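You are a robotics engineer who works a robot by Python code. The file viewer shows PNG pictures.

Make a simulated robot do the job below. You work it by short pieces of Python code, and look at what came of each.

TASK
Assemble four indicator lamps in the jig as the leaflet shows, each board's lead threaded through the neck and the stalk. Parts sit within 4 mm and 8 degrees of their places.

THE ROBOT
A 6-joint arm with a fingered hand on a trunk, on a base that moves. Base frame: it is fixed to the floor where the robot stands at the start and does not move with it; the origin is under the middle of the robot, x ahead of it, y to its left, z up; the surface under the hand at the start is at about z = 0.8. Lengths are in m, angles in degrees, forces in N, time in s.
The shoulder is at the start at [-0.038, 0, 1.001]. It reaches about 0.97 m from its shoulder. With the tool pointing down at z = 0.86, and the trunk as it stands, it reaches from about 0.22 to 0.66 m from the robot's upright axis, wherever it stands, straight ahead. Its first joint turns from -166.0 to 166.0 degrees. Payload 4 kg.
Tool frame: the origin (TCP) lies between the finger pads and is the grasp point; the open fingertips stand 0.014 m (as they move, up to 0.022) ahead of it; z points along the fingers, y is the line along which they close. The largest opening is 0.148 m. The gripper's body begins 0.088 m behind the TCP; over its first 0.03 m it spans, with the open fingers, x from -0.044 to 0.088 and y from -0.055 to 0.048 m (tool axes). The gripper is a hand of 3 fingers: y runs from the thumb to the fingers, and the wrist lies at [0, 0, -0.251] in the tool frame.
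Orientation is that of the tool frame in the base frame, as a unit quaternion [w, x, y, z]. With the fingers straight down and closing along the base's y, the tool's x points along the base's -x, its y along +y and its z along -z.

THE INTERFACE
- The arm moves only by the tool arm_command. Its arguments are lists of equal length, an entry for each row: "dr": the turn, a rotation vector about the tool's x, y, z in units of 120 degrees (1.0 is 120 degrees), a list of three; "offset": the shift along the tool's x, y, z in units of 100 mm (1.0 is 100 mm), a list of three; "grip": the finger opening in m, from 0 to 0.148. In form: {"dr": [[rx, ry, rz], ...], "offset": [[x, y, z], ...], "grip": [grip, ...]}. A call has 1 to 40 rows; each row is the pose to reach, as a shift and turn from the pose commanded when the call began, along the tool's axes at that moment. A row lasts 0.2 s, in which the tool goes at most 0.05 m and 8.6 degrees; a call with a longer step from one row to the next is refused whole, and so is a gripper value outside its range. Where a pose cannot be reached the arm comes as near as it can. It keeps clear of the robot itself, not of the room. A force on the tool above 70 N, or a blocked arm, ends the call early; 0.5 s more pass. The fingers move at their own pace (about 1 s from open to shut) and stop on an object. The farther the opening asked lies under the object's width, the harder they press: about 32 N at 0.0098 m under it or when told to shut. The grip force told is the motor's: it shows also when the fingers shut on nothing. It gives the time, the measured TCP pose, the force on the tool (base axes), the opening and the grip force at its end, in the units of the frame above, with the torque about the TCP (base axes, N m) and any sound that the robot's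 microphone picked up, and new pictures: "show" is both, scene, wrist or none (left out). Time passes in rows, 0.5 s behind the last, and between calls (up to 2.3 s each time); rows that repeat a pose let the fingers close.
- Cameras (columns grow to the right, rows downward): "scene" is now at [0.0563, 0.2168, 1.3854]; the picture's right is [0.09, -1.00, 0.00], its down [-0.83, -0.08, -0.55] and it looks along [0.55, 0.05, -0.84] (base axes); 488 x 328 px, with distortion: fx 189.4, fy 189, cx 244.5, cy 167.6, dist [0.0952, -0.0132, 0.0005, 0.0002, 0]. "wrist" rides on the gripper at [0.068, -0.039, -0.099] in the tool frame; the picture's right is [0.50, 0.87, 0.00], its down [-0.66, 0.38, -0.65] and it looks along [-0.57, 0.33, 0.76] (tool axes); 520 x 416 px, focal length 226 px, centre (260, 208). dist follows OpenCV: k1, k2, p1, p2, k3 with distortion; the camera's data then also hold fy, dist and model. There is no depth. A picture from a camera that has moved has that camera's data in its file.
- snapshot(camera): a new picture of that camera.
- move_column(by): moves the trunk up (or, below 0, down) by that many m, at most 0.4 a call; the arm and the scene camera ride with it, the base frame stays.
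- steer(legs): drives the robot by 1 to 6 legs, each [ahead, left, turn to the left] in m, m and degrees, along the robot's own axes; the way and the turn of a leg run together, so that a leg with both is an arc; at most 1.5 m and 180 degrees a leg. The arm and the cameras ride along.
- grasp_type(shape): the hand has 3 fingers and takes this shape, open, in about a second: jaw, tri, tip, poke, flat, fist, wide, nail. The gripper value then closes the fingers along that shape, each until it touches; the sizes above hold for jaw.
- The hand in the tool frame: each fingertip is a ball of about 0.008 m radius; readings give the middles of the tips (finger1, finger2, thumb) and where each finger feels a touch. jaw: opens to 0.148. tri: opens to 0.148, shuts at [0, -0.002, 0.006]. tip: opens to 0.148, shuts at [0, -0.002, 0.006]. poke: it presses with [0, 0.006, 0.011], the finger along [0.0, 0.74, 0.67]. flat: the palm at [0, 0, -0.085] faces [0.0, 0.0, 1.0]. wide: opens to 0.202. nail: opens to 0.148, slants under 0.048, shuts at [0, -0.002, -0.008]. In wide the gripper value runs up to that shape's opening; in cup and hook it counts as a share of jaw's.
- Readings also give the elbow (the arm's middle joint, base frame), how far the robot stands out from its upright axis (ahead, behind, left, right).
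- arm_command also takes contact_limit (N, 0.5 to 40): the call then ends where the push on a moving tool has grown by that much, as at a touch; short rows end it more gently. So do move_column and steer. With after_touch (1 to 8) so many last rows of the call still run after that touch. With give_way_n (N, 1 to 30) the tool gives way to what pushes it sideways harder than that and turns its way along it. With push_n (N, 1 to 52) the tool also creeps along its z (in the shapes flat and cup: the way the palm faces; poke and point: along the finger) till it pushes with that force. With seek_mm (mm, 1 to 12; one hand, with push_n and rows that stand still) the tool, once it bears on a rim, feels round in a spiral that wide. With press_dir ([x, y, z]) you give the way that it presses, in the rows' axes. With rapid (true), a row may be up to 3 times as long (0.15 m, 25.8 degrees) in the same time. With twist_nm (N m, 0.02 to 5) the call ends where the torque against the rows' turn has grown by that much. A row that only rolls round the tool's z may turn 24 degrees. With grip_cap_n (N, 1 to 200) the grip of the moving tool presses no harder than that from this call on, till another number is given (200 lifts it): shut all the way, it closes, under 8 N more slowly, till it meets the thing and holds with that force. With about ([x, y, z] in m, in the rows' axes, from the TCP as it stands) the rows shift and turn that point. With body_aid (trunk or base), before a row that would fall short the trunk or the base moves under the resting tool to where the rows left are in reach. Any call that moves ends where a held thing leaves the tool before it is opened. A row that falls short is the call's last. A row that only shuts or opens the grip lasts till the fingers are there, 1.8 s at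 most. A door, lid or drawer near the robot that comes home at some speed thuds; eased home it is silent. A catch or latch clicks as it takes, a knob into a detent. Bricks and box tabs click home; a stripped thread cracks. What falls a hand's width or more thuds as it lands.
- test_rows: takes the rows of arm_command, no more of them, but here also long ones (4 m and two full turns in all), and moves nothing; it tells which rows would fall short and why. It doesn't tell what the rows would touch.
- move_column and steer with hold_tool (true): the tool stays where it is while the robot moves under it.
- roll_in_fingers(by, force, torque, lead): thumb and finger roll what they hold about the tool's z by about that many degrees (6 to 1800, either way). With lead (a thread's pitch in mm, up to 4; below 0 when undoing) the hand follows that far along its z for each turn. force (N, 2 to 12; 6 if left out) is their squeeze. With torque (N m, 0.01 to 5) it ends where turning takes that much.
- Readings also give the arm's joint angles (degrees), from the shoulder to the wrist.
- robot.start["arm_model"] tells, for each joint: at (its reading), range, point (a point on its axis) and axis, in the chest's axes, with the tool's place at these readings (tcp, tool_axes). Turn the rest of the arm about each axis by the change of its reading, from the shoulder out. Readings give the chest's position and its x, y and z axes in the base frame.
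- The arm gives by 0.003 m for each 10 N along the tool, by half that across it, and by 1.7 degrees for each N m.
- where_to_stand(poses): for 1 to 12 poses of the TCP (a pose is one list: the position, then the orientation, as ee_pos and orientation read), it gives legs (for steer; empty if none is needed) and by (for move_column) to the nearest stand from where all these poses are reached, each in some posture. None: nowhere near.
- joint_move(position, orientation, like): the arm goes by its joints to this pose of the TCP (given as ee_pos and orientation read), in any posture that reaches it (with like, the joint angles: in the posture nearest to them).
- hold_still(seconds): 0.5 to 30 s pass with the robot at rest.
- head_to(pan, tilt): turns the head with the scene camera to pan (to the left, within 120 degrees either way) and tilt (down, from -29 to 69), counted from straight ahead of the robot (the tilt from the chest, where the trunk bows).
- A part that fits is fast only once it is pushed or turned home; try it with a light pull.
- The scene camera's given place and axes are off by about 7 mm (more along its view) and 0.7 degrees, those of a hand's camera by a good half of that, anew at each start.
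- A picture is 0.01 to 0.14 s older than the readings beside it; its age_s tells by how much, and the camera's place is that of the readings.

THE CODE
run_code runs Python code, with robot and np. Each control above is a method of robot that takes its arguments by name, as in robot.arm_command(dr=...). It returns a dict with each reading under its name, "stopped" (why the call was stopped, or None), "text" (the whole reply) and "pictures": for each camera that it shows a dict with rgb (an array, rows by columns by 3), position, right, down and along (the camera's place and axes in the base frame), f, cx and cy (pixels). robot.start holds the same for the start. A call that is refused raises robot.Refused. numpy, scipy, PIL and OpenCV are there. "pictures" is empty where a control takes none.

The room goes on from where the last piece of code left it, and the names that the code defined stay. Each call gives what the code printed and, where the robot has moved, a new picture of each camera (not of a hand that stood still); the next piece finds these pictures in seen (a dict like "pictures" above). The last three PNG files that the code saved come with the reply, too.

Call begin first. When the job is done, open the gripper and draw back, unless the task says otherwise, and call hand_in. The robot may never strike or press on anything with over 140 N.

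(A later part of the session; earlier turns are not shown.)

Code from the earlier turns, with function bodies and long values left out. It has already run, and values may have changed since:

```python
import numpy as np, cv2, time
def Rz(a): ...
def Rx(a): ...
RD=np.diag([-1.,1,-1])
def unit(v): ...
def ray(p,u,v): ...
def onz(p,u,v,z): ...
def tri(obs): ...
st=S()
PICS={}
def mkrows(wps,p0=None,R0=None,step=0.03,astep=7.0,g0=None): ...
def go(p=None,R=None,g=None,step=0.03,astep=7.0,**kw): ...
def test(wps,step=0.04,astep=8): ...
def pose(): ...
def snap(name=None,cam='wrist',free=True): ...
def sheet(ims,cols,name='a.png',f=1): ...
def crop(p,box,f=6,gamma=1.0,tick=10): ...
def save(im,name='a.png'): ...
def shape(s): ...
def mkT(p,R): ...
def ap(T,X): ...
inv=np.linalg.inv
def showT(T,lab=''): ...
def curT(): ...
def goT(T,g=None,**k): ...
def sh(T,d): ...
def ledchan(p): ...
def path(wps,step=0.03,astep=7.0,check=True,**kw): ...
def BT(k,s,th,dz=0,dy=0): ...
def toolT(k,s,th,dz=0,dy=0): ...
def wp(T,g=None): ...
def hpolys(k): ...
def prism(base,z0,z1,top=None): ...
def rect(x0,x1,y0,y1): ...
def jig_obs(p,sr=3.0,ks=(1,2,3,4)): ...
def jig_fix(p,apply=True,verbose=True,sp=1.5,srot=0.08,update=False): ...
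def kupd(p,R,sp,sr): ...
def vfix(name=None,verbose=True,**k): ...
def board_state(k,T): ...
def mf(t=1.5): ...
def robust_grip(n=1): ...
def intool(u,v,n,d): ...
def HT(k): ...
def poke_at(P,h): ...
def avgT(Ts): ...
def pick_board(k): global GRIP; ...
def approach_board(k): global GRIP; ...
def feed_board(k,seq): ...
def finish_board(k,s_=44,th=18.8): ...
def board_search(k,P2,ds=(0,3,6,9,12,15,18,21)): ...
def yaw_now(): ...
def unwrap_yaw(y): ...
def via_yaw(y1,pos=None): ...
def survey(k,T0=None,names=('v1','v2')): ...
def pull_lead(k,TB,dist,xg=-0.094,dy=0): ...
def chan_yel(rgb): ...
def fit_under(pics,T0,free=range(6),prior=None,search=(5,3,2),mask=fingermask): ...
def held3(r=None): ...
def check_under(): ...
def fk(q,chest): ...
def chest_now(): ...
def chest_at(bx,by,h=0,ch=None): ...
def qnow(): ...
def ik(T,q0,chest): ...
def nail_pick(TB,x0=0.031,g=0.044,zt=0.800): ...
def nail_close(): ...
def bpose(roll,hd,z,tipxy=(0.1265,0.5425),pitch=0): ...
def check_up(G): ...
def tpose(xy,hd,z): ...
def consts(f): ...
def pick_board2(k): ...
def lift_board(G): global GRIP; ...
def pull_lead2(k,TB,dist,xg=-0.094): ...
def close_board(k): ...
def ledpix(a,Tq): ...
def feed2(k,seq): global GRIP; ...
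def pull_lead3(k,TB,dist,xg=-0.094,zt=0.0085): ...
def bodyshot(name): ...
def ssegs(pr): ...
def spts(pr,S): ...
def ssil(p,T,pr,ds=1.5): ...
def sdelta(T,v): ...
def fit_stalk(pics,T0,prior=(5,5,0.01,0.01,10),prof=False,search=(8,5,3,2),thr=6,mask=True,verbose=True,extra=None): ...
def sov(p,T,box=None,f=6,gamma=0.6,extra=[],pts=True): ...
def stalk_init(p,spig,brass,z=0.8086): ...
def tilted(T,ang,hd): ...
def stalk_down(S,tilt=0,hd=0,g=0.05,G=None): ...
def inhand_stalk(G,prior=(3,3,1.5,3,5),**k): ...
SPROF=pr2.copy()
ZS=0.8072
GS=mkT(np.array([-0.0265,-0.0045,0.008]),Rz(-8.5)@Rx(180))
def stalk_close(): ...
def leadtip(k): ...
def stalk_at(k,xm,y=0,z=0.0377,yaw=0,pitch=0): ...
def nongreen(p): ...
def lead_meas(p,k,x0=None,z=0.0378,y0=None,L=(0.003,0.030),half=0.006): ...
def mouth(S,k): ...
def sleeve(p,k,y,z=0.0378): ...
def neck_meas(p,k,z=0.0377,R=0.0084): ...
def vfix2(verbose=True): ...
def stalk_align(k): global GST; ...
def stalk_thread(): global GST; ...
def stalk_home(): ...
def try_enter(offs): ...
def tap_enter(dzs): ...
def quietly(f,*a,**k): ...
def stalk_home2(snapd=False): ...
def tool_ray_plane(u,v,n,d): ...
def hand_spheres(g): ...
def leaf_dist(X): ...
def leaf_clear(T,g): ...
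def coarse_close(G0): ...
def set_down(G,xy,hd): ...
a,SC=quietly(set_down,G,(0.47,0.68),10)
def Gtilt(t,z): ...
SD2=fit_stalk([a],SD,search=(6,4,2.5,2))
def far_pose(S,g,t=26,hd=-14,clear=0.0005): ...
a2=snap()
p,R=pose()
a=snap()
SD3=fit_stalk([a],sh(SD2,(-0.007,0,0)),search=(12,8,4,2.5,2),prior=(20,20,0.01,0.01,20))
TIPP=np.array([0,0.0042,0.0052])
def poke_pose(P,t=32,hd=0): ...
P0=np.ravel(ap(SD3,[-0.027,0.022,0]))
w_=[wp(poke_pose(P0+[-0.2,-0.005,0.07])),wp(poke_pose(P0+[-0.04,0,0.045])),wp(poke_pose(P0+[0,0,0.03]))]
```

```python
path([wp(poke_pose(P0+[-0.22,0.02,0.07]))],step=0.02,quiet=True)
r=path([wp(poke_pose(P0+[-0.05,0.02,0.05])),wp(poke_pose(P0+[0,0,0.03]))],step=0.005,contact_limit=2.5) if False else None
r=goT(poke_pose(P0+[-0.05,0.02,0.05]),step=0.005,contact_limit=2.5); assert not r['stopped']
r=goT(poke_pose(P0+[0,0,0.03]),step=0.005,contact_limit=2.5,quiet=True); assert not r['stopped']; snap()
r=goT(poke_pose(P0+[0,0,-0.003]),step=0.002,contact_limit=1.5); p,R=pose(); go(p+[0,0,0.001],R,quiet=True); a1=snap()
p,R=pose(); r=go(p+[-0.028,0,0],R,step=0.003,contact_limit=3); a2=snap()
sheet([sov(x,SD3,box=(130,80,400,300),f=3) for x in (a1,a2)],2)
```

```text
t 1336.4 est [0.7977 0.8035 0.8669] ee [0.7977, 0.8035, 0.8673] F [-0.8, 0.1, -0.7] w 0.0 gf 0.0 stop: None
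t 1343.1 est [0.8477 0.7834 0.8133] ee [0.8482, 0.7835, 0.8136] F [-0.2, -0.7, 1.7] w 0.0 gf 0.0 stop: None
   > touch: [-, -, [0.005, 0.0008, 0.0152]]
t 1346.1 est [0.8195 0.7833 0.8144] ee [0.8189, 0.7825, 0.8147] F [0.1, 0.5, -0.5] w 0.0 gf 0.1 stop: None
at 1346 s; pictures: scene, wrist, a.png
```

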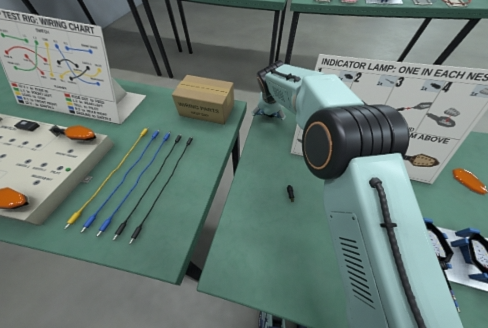

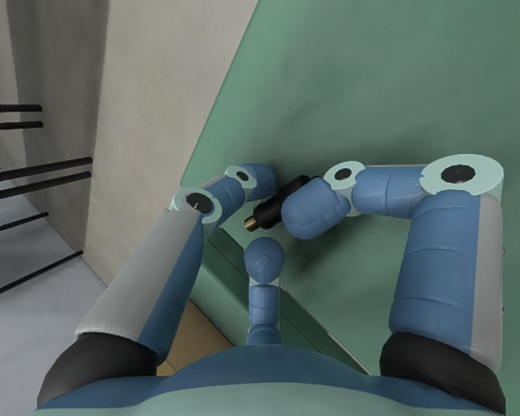

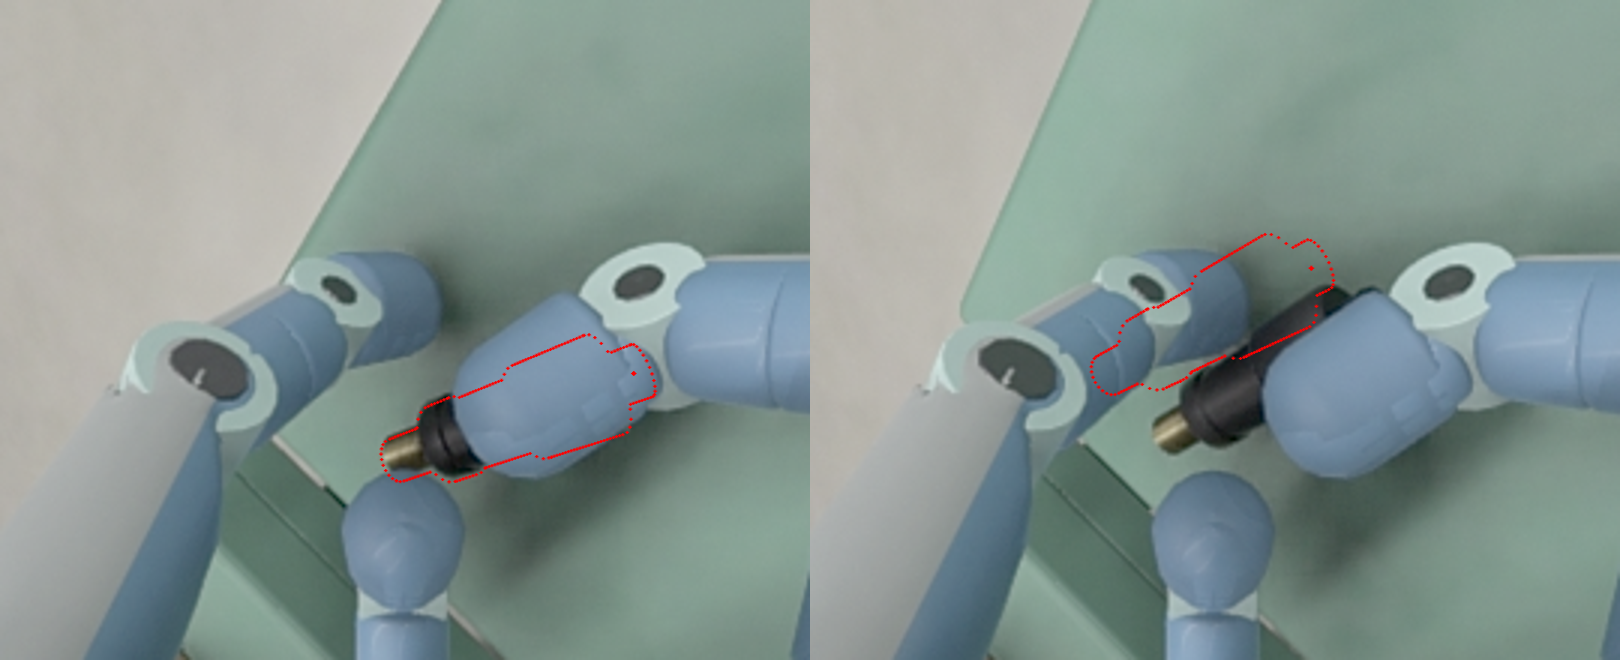

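```python
def track(a,S,**k): return fit_stalk([a],S,search=(8,5,3,2),prior=(20,20,0.01,0.01,20),**k)
B=onz(a2,248,224.5,ZS); print(B)
for hd in (-100,):
    S_=mkT(B+Rz(hd)@[0.0465,0,0],Rz(hd)); S_=track(a2,S_); showT(S_)
tipw=np.ravel(ap(curT(),TIPP)); print('finger in stalk',np.ravel(ap(inv(S_),tipw))*1e3)
save(sov(a2,S_,box=(180,120,380,280),f=5))
```

```text
[0.8174 0.8133 0.8072]
stalk fit [ 1.32 -4.25 -0.   -0.   -8.51] n [72] med 0.24 sd [0.11 0.04 0.01 0.01 0.15] 
 pos [801.8 767.8 807.2] ypr [-108.51   -0.      0.  ]
finger in stalk [-20.2099  11.2581   0.5273]
at 1346 s; pictures: a.png
```

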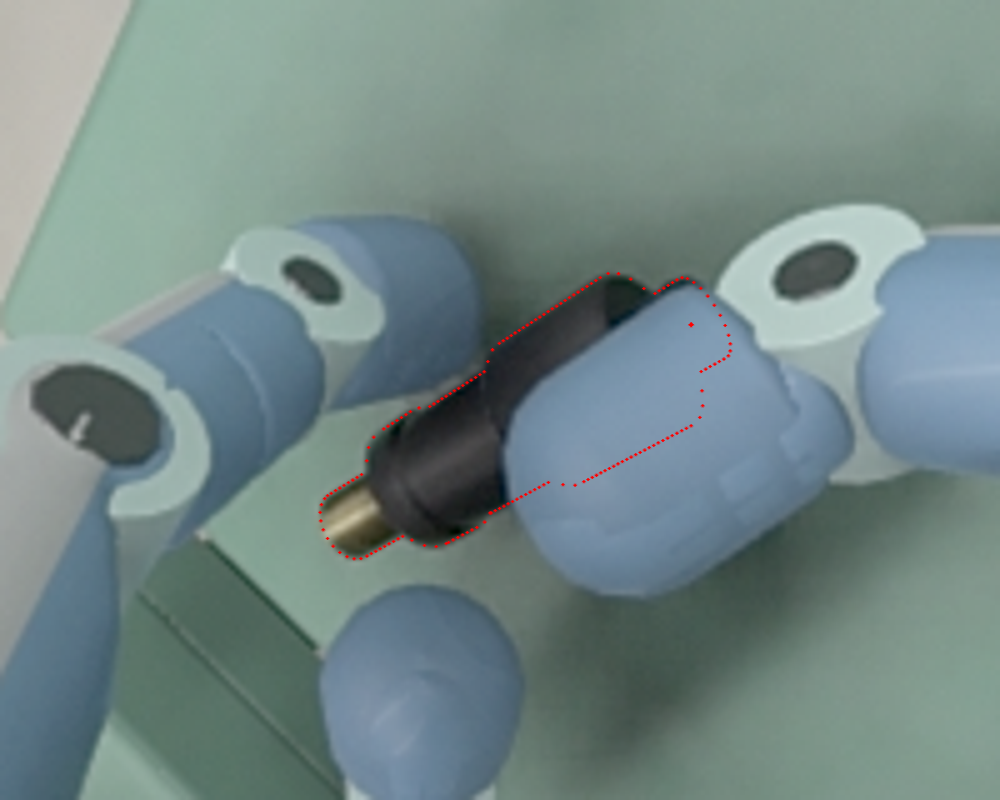

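```python
ims=[]
for t in (28,24,22):
    tipw=np.ravel(ap(curT(),TIPP)); Tn=poke_pose(tipw+[-0.018,0.0005,0],t); c=leaf_clear(Tn,0.08)[0]; print('clear',c)
    if c<15: break
    r=goT(Tn,step=0.003,astep=1,contact_limit=3,quiet=True); a2=snap()
    S_=track(a2,sh(S_,(-0.018,0,0))); showT(S_); f_=np.ravel(ap(inv(S_)@curT(),TIPP))*1e3; print('finger in stalk',f_.round(1))
    ims.append(sov(a2,S_,box=(180,120,380,280),f=3))
    if r['stopped'] or not -34<f_[0]<-8: break
sheet(ims,3)
```

```text
clear 37.4
stalk fit [-2.85 -4.69 -0.   -0.    4.48] n [60] med 0.09 sd [0.13 0.04 0.01 0.01 0.16] 
 pos [781.9 771.5 807.2] ypr [-104.03   -0.     -0.  ]
finger in stalk [-16.7  15.1   0.5]
clear 33.0
stalk fit [-3.06 -0.74 -0.   -0.   -9.87] n [58] med 0.23 sd [0.13 0.06 0.01 0.01 0.3 ] 
 pos [760.3 775.9 807.2] ypr [-113.89   -0.      0.  ]
finger in stalk [-17.   16.9   0.3]
clear 27.5
stalk fit [  3.43  -3.91  -0.    -0.   -17.6 ] n [15] med 0.35 sd [0.28 0.35 0.01 0.01 1.08] 
 pos [731.7 777.9 807.2] ypr [-131.49   -0.      0.  ]
finger in stalk [-27.   20.2   0.3]
at 1351 s; pictures: scene, wrist, a.png
```

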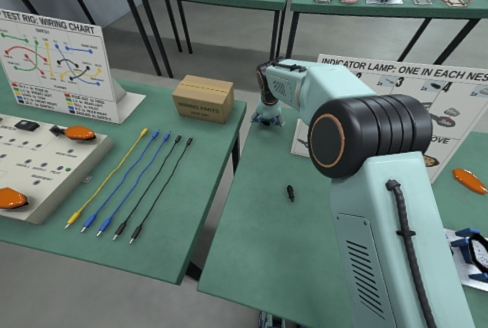

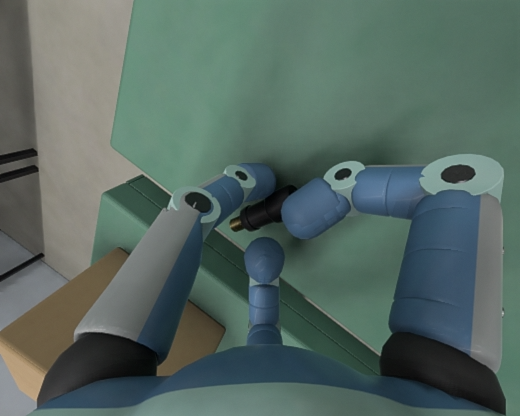

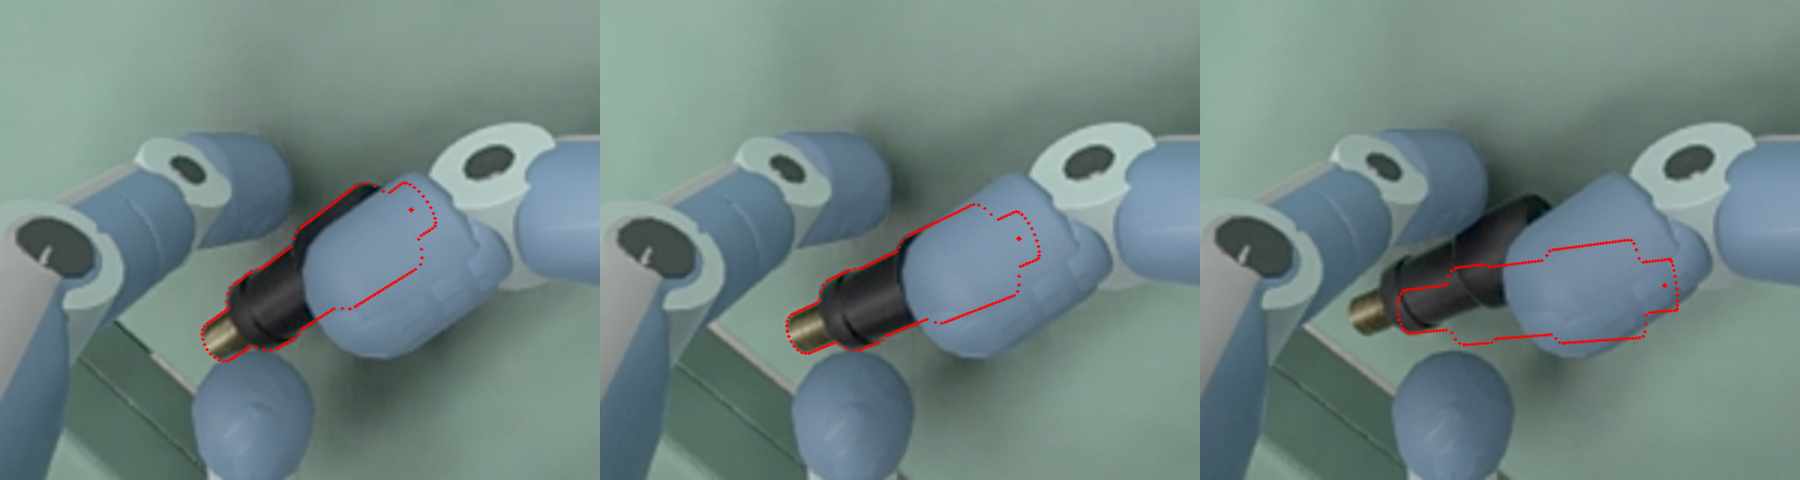

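```python
tipw=np.ravel(ap(curT(),TIPP))
w_=[wp(poke_pose(tipw+[0.004,0,0.004],22)),wp(poke_pose(tipw+[0.004,0.005,0.03],22)),wp(poke_pose(tipw+[0.0,0.025,0.055],22))]
path(w_,step=0.008,quiet=True)
print([leaf_clear(poke_pose(tipw+[dx,0.025,0.055],22),0.08)[0] for dx in (0,-0.03,-0.06,-0.09,-0.12)])
r=goT(poke_pose(tipw+[-0.16,0.025,0.06],22),step=0.005,contact_limit=2.5,quiet=True); assert not r['stopped']
go(np.array([0.50,0.76,0.91]),Rz(88)@RD,quiet=True); shape('jaw'); go(None,Rz(-30)@RD,0.06,quiet=True)
go(np.array([0.66,0.79,0.875]),tilted(mkT(np.zeros(3),Rz(-30)@RD),8,0)[:3,:3],0.06,step=0.02,quiet=True); snap(); a=snap()
save(crop(a,(100,60,420,300),f=4,tick=20))
```

```text
[np.float64(40.4), np.float64(32.4), np.float64(34.9), np.float64(46.9), np.float64(64.7)]
t 1362.7 est [0.5006 0.7607 0.9101] ee [0.5014, 0.7616, 0.9101] F [0.6, -0.4, -0.1] w 0.1375 gf 0.1 stop: None
   tips [[0.0663, 0.0388, 0.0069], [-0.0677, 0.0387, 0.0065], [-0.0003, -0.0788, 0.007]]
at 1369 s; pictures: scene, wrist, a.png
```

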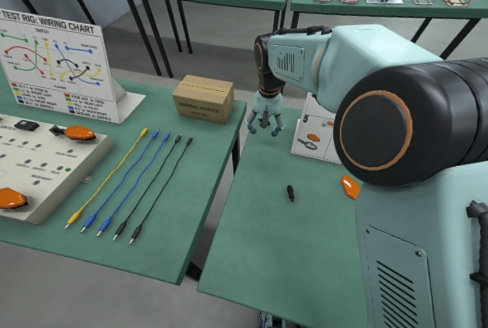

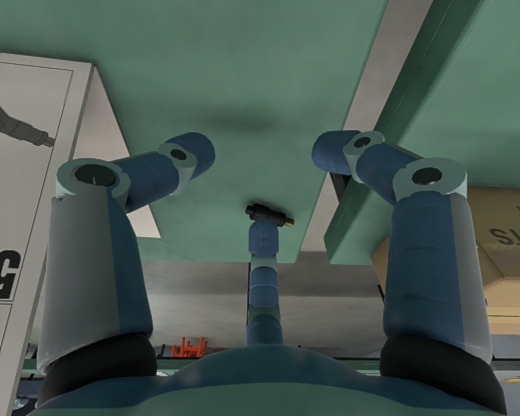

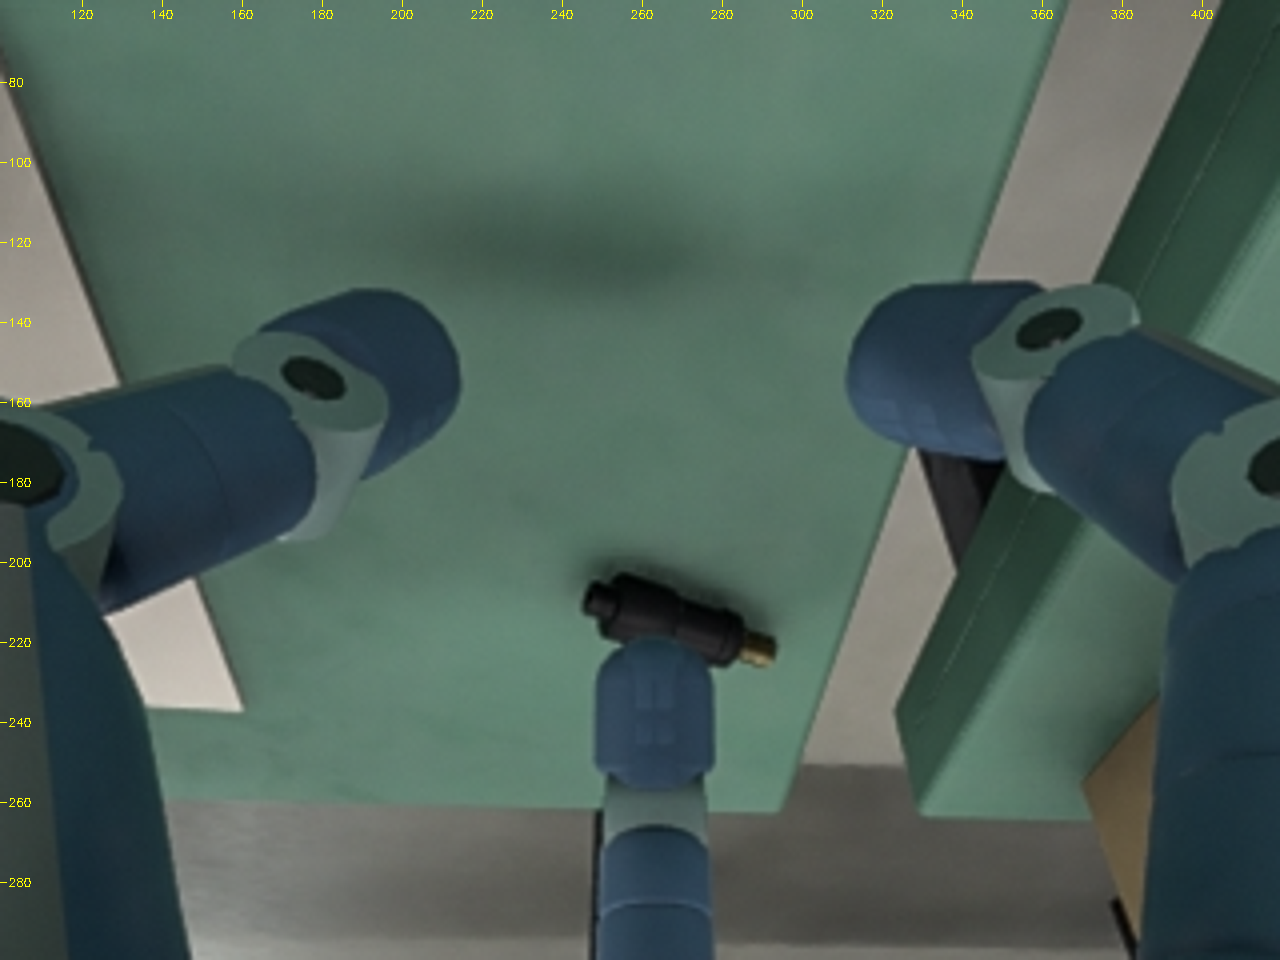

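```python
SD4=fit_stalk([a],stalk_init(a,(246,209),(293,222),z=ZS),search=(5,3,2)); showT(SD4)
# neighbour table edge and box, by two views
print('nb corner',tri([(a,329,263.5),(PICS['L1'],319,280)]) if False else '')
def tri2(o):
    A=np.zeros((3,3));b=np.zeros(3)
    for p_,u,v in o:
        d=unit(np.ravel(ray(p_,u,v))); M=np.eye(3)-np.outer(d,d); A+=M; b+=M@p_['position']
    return np.linalg.solve(A,b)
print('nb corner',tri2([(a,329,263.5),(PICS['L1'],319,280),(PICS['F2'],131,12)]),'box far bottom',tri2([(a,370.5,255),(PICS['L1'],348,276)]))
def side_clear(T,g):
    S=hand_spheres(g); X=ap(T,S[:,:3])
    def bd(lo,hi): return (np.linalg.norm(X-np.clip(X,lo,hi),axis=1)-S[:,3]).min()*1e3
    return round(bd([0.2,0.885,0.7],[0.9,1.5,0.85]),1),round(bd([0.64,0.90,0.84],[0.80,1.1,0.96]),1)
for nm,G_ in (('std',GS),('mirror',mkT(np.array([-0.0265,0.0045,0.008]),Rz(188.5)@Rx(180)))):
  for e in (0,120,240):
    for tilt in (8,):
        Tg=tilted(SD4@G_@mkT(np.zeros(3),Rz(e)),tilt,10); yaw=(np.degrees(np.arctan2(Tg[1,0],Tg[0,0]))-180+250)%360-250
        print(nm,e,tilt,'yaw',round(yaw),[leaf_clear(sh(Tg,d),0.046)[0] for d in ((0,0,0),(0,0,0.03),(-0.06,0,0.03))],side_clear(Tg,0.046),side_clear(sh(Tg,(-0.06,0,0.03)),0.046),np.ravel(ap(Tg,[0,0,-0.251])).round(3))
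for tilt in (3,5,7,9):
    Tg=tilted(SD4@GS@mkT(np.zeros(3),Rz(120)),tilt,10); print(tilt,test([wp(sh(Tg,(-0.005,0,0.028))),wp(Tg)])[:70].replace('\n',' '))
```

```text
stalk fit [-1.61  0.93 -0.   -0.   -2.68] n [77] med 0.12 sd [0.11 0.1  0.01 0.01 0.32] 
 pos [751.5 780.3 807.2] ypr [-115.99   -0.      0.  ]
nb corner 
nb corner [0.8739 0.8871 0.8019] box far bottom [0.8577 0.9455 0.7993]
std 0 8 yaw 56 [np.float64(31.9), np.float64(23.9), np.float64(20.0)] (np.float64(4.9), np.float64(19.9)) (np.float64(19.5), np.float64(19.9)) [0.725 0.8   1.064]
std 120 8 yaw -65 [np.float64(71.1), np.float64(72.1), np.float64(70.5)] (np.float64(4.9), np.float64(19.9)) (np.float64(19.5), np.float64(19.9)) [0.725 0.8   1.064]
std 240 8 yaw -185 [np.float64(71.1), np.float64(72.1), np.float64(70.5)] (np.float64(4.9), np.float64(19.9)) (np.float64(19.5), np.float64(19.9)) [0.725 0.8   1.064]
mirror 0 8 yaw -107 [np.float64(67.8), np.float64(68.6), np.float64(61.7)] (np.float64(28.7), np.float64(-8.2)) (np.float64(39.9), np.float64(-8.2)) [0.733 0.796 1.064]
mirror 120 8 yaw -228 [np.float64(67.8), np.float64(68.6), np.float64(61.7)] (np.float64(28.7), np.float64(43.9)) (np.float64(39.9), np.float64(43.5)) [0.733 0.796 1.064]
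mirror 240 8 yaw 13 [np.float64(35.4), np.float64(36.7), np.float64(57.8)] (np.float64(28.7), np.float64(43.9)) (np.float64(39.9), np.float64(43.5)) [0.733 0.796 1.064]
3 would fall short: row 5, 6 (row 5: the arm is stretched; short by 0.01
5 would fall short: row 5, 6 (row 5: the arm is stretched; short by 0.01
7 every row is in reach fingertips at the last pose, as now bent (base f
9 every row is in reach fingertips at the last pose, as now bent (base f
at 1369 s; pictures: scene, wrist
```

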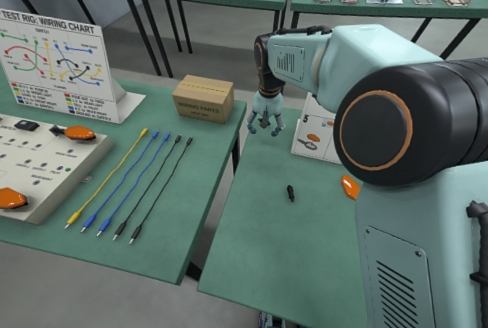

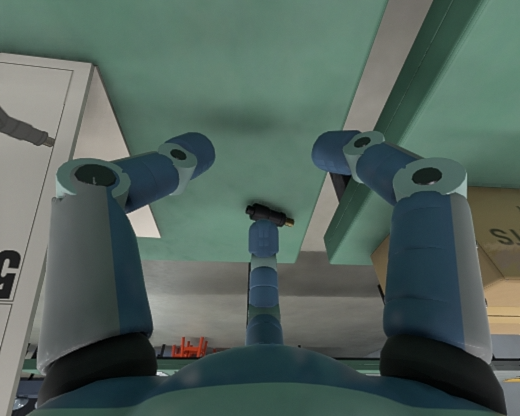

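```python
G120=GS@mkT(np.zeros(3),Rz(120))
Tg=tilted(SD4@G120,8.5,0); print(test([wp(sh(Tg,(-0.02,0,0.05))),wp(sh(Tg,(0,0,0.028))),wp(Tg)])[:80])
goT(sh(Tg,(-0.02,0,0.05)),0.048,step=0.015,quiet=True); goT(sh(Tg,(-0.003,0,0.028)),0.048,step=0.01,quiet=True); snap(); a=snap()
SD5=fit_stalk([a],SD4,search=(6,4,2.5,2)); showT(SD5); assert np.linalg.norm(SD5[:3,3]-SD4[:3,3])<0.006
Tg=tilted(SD5@G120,8.5,0)
goT(sh(Tg,(0,0,0.010)),0.046,step=0.005,contact_limit=2.5,quiet=True)
r=goT(sh(Tg,(0,0,-0.001)),0.046,step=0.0015,contact_limit=2); p,R=pose(); go(p+[0,0,0.0005],R,0.046,quiet=True)
a=snap(); S2=fit_stalk([a],SD5,search=(4,2.5,2)); showT(inv(S2)@curT(),'tool in stalk')
save(sov(a,S2,box=(150,80,380,280),f=4))
```

```text
every row is in reach
fingertips at the last pose, as now bent (base frame): [[0
stalk fit [ 0.54 -0.04 -0.   -0.    0.3 ] n [109] med 0.13 sd [0.07 0.05 0.01 0.01 0.24] 
 pos [751.3 779.8 807.2] ypr [-115.69   -0.      0.  ]
t 1374.3 est [0.7585 0.8058 0.819 ] ee [0.7585, 0.8058, 0.8191] F [-0.9, -0.1, 0.2] w 0.0455 gf 0.0 stop: stopped in row 7: the force on the tool changed by as much as was asked; the commanded pose now lies on the row's line, as far along as the tool got
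   > touch: [-, -, [0.0051, -0.0333, 0.0153]]
   > stopped in row 7: the force on the tool changed by as much as was asked; the commanded pose now lies on the row's line, as far along as the tool got
stalk fit [-0.3   0.02  0.   -0.    0.11] n [142] med 0.24 sd [0.06 0.04 0.01 0.01 0.18] 
tool in stalk pos [-26.7  -5.5  12.8] ypr [-128.73    3.79  172.03]
at 1375 s; pictures: scene, wrist, a.png
```

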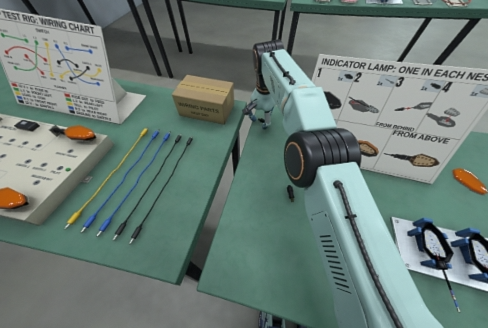

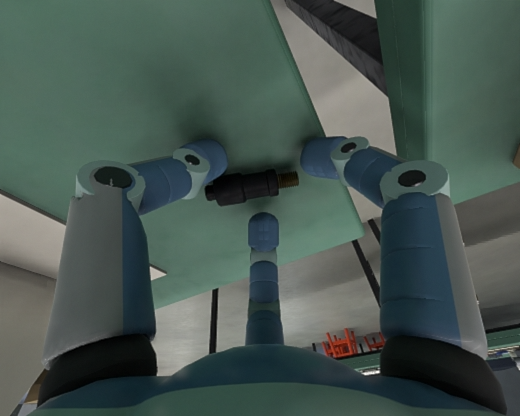

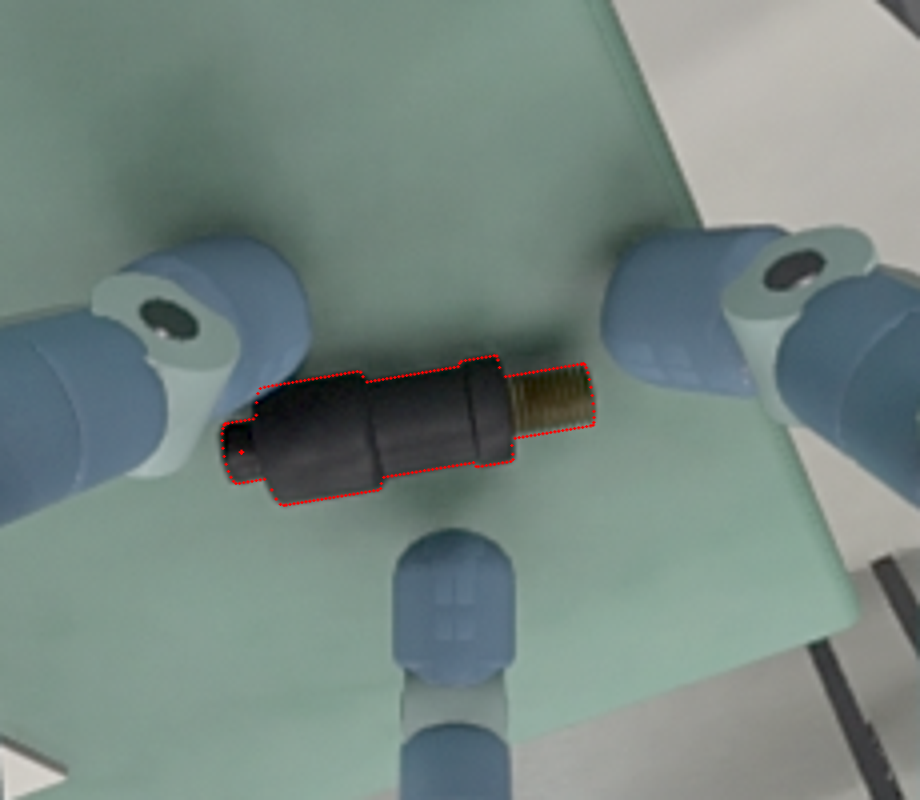

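```python
go(None,None,0.032,quiet=True); p,R=pose(); r=go(p-[0,0,0.0018],R,0.032,step=0.001,contact_limit=2,quiet=True); print(r['stopped'],r['contact_force'])
go(None,None,0.026,quiet=True); p,R=pose(); r=go(p-[0,0,0.0006],R,0.026,step=0.001,contact_limit=2,quiet=True)
r=go(g=0,grip_cap_n=6); G=inv(S2)@curT(); a1,S,G=inhand_stalk(G); i1=sov(a1,S,box=(180,110,350,260),f=4)
if held3():
    p,R=pose(); r=go(p+[-0.003,0,0.004],R,0,step=0.002); a,S,G=inhand_stalk(G)
sheet([i1,sov(a,S,box=(180,110,350,260),f=4)],2)
```

```text
None [0.3, 0.7, 0.0]
t 1378.1 est [0.7588 0.8063 0.8201] ee [0.7588, 0.8063, 0.8202] F [-0.6, 0.1, 0.9] w 0.0255 gf 2.7 stop: stopped in row 1: the force on the tool changed by as much as was asked; the commanded pose now lies on the row's line, as far along as the tool got
   > touch: [[0.0101, 0.0093, 0.0101], [-0.0104, 0.0064, 0.0091], [-0.0062, -0.0148, 0.0047]]
   > stopped in row 1: the force on the tool changed by as much as was asked; the commanded pose now lies on the row's line, as far along as the tool got
t 1378.8 est [0.7588 0.8063 0.8201] ee [0.7589, 0.8064, 0.8202] F [-0.7, -0.8, 1.3] w 0.0241 gf 4.7 stop: None
   > mean force: [0.28, 0.17, 0.91]
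   > touch: [[0.0091, 0.0083, 0.0097], [-0.0109, 0.005, 0.0083], [-0.0049, -0.0143, 0.006]]
stalk fit [-0.43  0.3   1.22  0.38  0.12] n [50] med 0.11 sd [0.14 0.45 0.48 1.45 1.45] 
   tool in stalk pos [-26.5  -5.1  11.7] ypr [-128.85    4.07  172.31]
t 1379.8 est [0.7559 0.8066 0.8231] ee [0.7573, 0.8073, 0.8224] F [-1.0, 0.6, -0.5] w 0.0239 gf 5.0 stop: None
   > touch: [[0.009, 0.0082, 0.0093], [-0.0105, 0.0045, 0.0081], [-0.0051, -0.0128, 0.0065]]
stalk fit [ 0.28  0.38 -0.69  0.24 -1.8 ] n [45] med 0.1 sd [0.15 0.53 0.57 1.49 1.43] 
   tool in stalk pos [-26.7  -5.6  12.4] ypr [-127.04    4.22  172.5 ]
at 1380 s; pictures: scene, wrist, a.png
```

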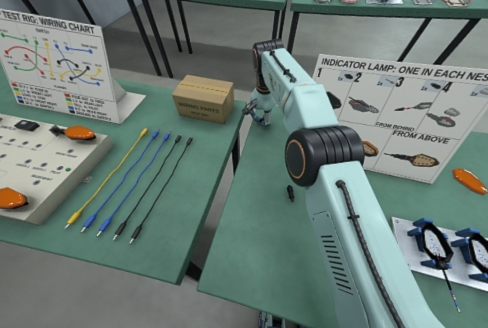

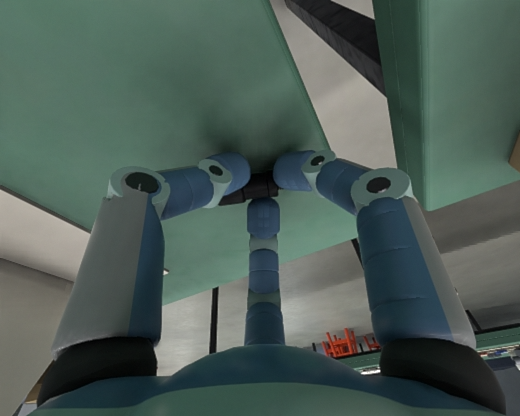

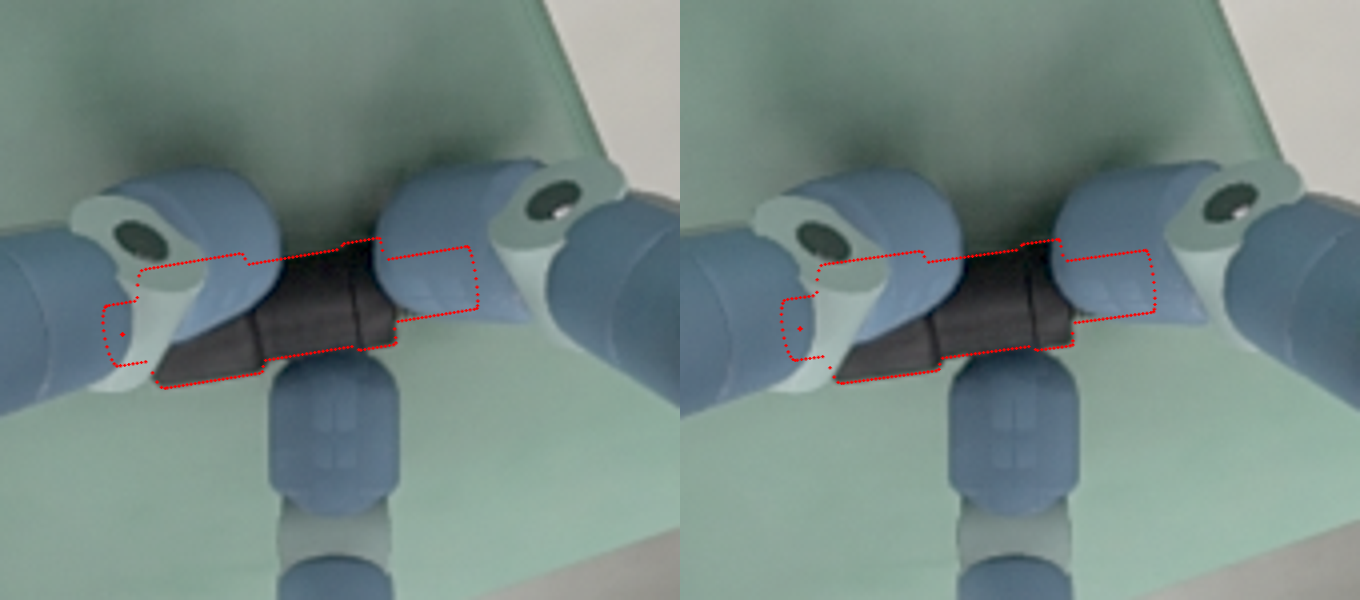

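```python
for tgt in ((0.73,0.795),(0.68,0.785),(0.62,0.775),(0.56,0.77)):
    p,R=pose(); r=go(np.r_[tgt,0.8235],R,0,step=0.008,quiet=True); print(r.get('touch'),r['width'])
    if r['stopped'] or not held3(): print('lost'); break
p,R=pose(); r=go(p-[0,0,0.005],R,0,step=0.001,contact_limit=2,quiet=True); p,R=pose(); S0=curT()@inv(G)
path([(p+[0,0,0.0004*i],R,g) for i,g in enumerate((0.025,0.028,0.033,0.04,0.046))],quiet=True)
go(p+[0,0,0.035],R,0.05,step=0.008,quiet=True); a=snap()
SE=fit_stalk([a],mkT(np.r_[S0[:2,3],ZS],Rz(-116)),search=(10,6,3,2)); showT(SE,'lies at')
save(sov(a,SE,box=(150,80,380,280),f=4))
```

```text
[[0.0089, 0.0084, 0.0101], [-0.0108, 0.0059, 0.0083], [-0.006, -0.014, 0.0058]] 0.0239
[[0.0091, 0.0092, 0.011], [-0.0105, 0.0052, 0.0086], [-0.0046, -0.0134, 0.0056]] 0.0233
[[0.009, 0.0092, 0.0107], [-0.0094, 0.0051, 0.0078], [-0.0043, -0.0143, 0.0056]] 0.0223
[[0.0095, 0.0093, 0.0107], [-0.0101, 0.0052, 0.0075], [-0.0062, -0.0135, 0.0061]] 0.0222
stalk fit [-0.77 -1.02 -0.   -0.    0.32] n [106] med 0.13 sd [0.07 0.05 0.01 0.01 0.24] 
lies at pos [553.1 744.9 807.2] ypr [-115.68   -0.     -0.  ]
at 1392 s; pictures: scene, wrist, a.png
```

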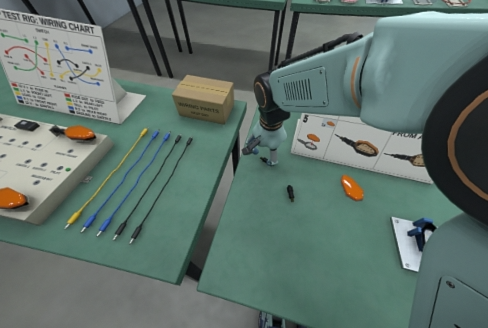

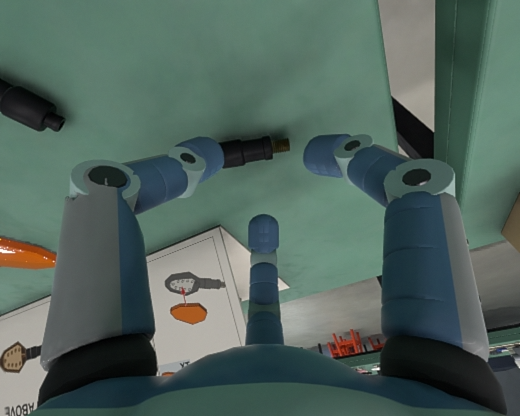

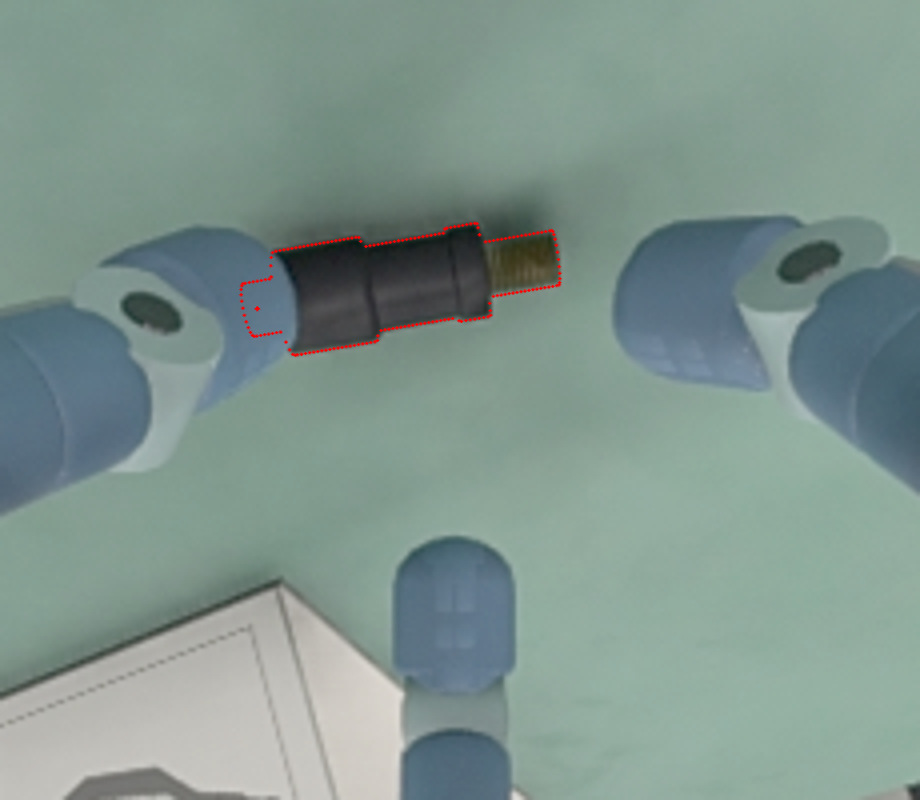

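```python
import inspect
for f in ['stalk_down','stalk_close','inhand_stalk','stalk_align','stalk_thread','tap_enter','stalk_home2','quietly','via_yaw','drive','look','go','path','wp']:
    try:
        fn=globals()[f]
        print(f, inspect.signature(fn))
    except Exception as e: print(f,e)
showT(SC); showT(SE); showT(GS); showT(curT())
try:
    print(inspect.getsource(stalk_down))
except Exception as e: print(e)
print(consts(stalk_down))
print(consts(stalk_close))
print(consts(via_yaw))
```

```text
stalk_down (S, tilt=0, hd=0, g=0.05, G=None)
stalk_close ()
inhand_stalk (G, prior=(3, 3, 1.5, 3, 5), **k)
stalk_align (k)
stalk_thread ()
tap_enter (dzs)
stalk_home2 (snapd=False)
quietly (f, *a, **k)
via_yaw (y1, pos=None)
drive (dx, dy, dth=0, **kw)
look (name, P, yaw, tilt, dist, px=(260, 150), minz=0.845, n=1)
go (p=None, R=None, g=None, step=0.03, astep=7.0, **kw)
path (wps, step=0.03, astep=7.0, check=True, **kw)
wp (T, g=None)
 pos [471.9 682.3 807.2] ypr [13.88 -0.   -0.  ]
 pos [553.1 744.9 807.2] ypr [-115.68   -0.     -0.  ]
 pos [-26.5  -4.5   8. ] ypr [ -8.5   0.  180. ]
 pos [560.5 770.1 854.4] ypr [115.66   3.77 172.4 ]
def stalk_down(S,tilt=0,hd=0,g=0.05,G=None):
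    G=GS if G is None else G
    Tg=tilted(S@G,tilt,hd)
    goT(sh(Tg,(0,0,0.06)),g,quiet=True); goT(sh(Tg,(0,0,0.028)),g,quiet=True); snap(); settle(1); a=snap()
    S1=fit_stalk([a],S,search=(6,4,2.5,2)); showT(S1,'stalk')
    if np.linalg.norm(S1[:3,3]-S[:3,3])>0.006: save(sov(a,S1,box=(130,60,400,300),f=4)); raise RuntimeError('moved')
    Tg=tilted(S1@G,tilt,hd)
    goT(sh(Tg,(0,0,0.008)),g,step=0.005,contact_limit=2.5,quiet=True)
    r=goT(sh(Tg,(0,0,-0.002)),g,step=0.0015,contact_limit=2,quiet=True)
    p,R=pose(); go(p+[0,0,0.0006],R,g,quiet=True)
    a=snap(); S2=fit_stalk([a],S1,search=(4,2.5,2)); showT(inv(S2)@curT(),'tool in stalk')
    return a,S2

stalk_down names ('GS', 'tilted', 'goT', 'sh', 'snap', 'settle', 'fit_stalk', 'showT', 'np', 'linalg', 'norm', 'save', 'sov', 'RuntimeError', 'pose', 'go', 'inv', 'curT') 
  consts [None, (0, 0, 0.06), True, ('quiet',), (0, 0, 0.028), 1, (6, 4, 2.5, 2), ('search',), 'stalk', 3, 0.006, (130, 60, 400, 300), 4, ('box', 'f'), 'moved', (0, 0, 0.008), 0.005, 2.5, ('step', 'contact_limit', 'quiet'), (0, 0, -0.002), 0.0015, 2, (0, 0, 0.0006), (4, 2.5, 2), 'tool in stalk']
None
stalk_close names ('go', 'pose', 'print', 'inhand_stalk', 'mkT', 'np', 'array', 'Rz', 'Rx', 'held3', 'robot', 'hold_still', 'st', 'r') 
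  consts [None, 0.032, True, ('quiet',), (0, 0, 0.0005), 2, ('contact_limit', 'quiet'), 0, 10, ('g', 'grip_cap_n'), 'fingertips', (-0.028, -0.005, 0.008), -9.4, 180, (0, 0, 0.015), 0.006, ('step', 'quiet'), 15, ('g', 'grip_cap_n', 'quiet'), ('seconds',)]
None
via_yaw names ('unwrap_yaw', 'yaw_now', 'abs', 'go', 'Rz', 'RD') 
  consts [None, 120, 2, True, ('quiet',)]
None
at 1392 s; pictures: none, as the robot has not moved
```

```python
Tg=SE@GS; showT(Tg)
for dz in (0,0.03,0.06): print(dz, leaf_clear(sh(Tg,(0,0,dz)),0.05))
for y in range(-60,70,20): print(y, leaf_clear(mkT(Tg[:3,3]+[0,0,0.06],Rz(y)@RD),0.05))
print(robot.test_rows(**mkrows([(Tg[:3,3]+[0,0,0.06],Rz(0)@RD,0.05),wp(sh(Tg,(0,0,0.06)),0.05),wp(Tg,0.05)],step=0.03,astep=8))['text'])
print(SPROF)
a=snap(); save(sov(a,SE,box=(0,0,520,416),f=2))
```

```text
pos [560.5 770.8 815.2] ypr [-124.18   -0.   -180.  ]
0 (np.float64(42.2), array([ -0., -63., -32.,  14.]))
0.03 (np.float64(51.6), array([ -0., -63., -32.,  14.]))
0.06 (np.float64(62.6), array([ -0., -63., -32.,  14.]))
-60 (np.float64(63.8), array([-55.,  31., -32.,  14.]))
-40 (np.float64(76.3), array([-55.,  31., -32.,  14.]))
-20 (np.float64(95.5), array([-55.,  31., -32.,  14.]))
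0 (np.float64(87.8), array([ -0., -44.,  -8.,  11.]))
20 (np.float64(73.2), array([ -0., -63., -32.,  14.]))
40 (np.float64(62.8), array([ -0., -63., -32.,  14.]))
60 (np.float64(63.8), array([ -0., -63., -32.,  14.]))
every row is in reach
fingertips at the last pose, as now bent (base frame): [[0.531, 0.756, 0.809], [0.562, 0.803, 0.809], [0.588, 0.752, 0.81]]
[  6.4387 -14.6648 -29.5051 -34.995  -47.4399   4.5791   8.935    7.1769   7.8907   4.5955]
at 1392 s; pictures: scene, wrist, a.png
```

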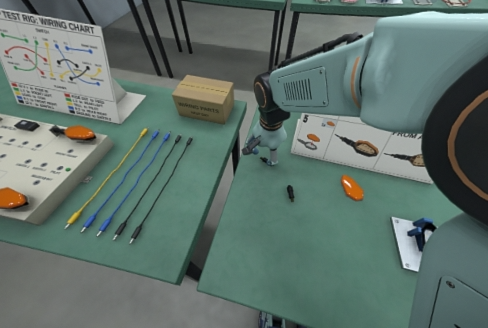

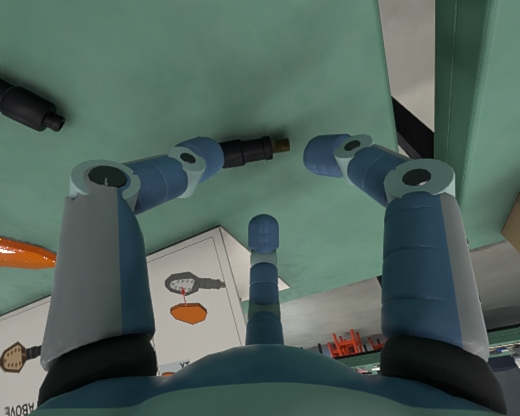

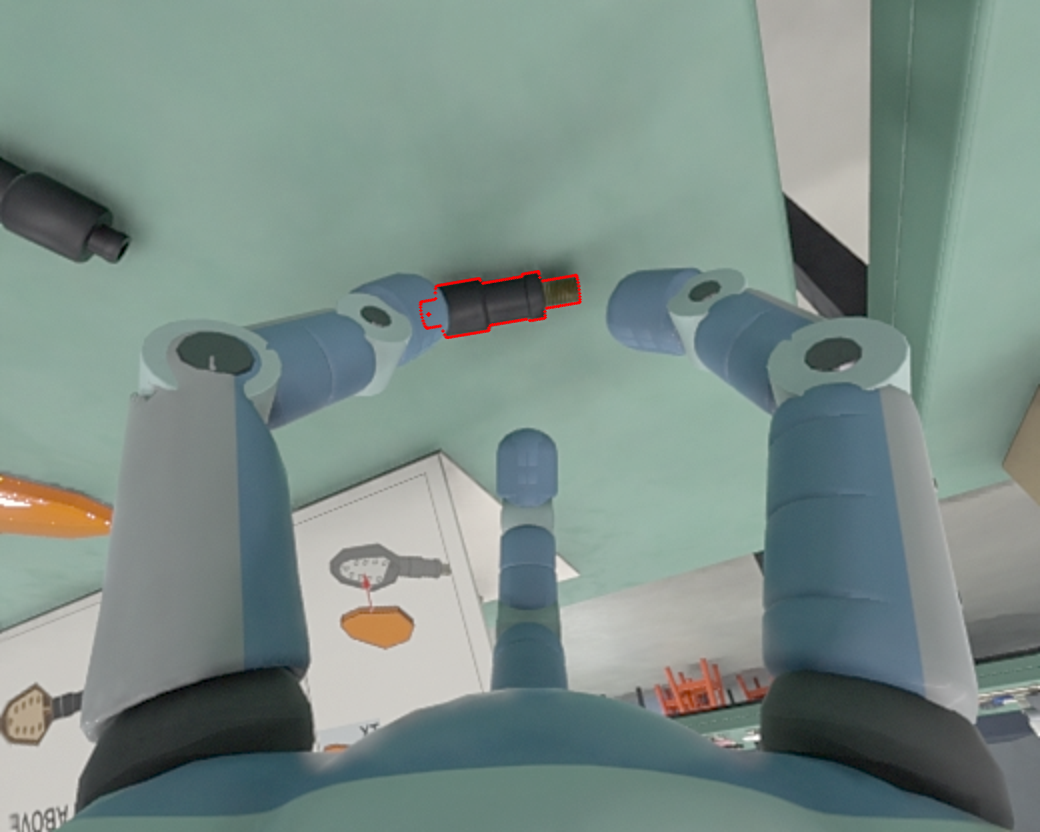

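```python
Tg=SE@GS
path([(Tg[:3,3]+[0,0,0.06],Rz(0)@RD,0.05),wp(sh(Tg,(0,0,0.06)),0.05)],step=0.03,astep=8,quiet=True)
a,S2=stalk_down(SE); save(sov(a,S2,box=(130,60,400,300),f=4))
```

```text
stalk fit [ 0.72  0.07  0.   -0.   -0.45] n [129] med 0.12 sd [0.06 0.03 0.01 0.01 0.11] 
stalk pos [552.7 744.3 807.2] ypr [-116.13   -0.      0.  ]
t 1401.0 est [0.5598 0.7701 0.8152] ee [0.5598, 0.7701, 0.8152] F [1.3, -0.2, -0.4] w 0.0505 gf 0.1 stop: stopped in row 7: the force on the tool changed by as much as was asked; the commanded pose now lies on the row's line, as far along as the tool got
   > touch: [[0.0282, 0.017, 0.0149], -, -]
   > stopped in row 7: the force on the tool changed by as much as was asked; the commanded pose now lies on the row's line, as far along as the tool got
stalk fit [ 0.47  0.26 -0.   -0.   -0.09] n [127] med 0.12 sd [0.05 0.03 0.01 0.01 0.1 ] 
tool in stalk pos [-26.6  -4.8   8.1] ypr [ -8.18   0.09 179.99]
at 1401 s; pictures: scene, wrist, a.png
```

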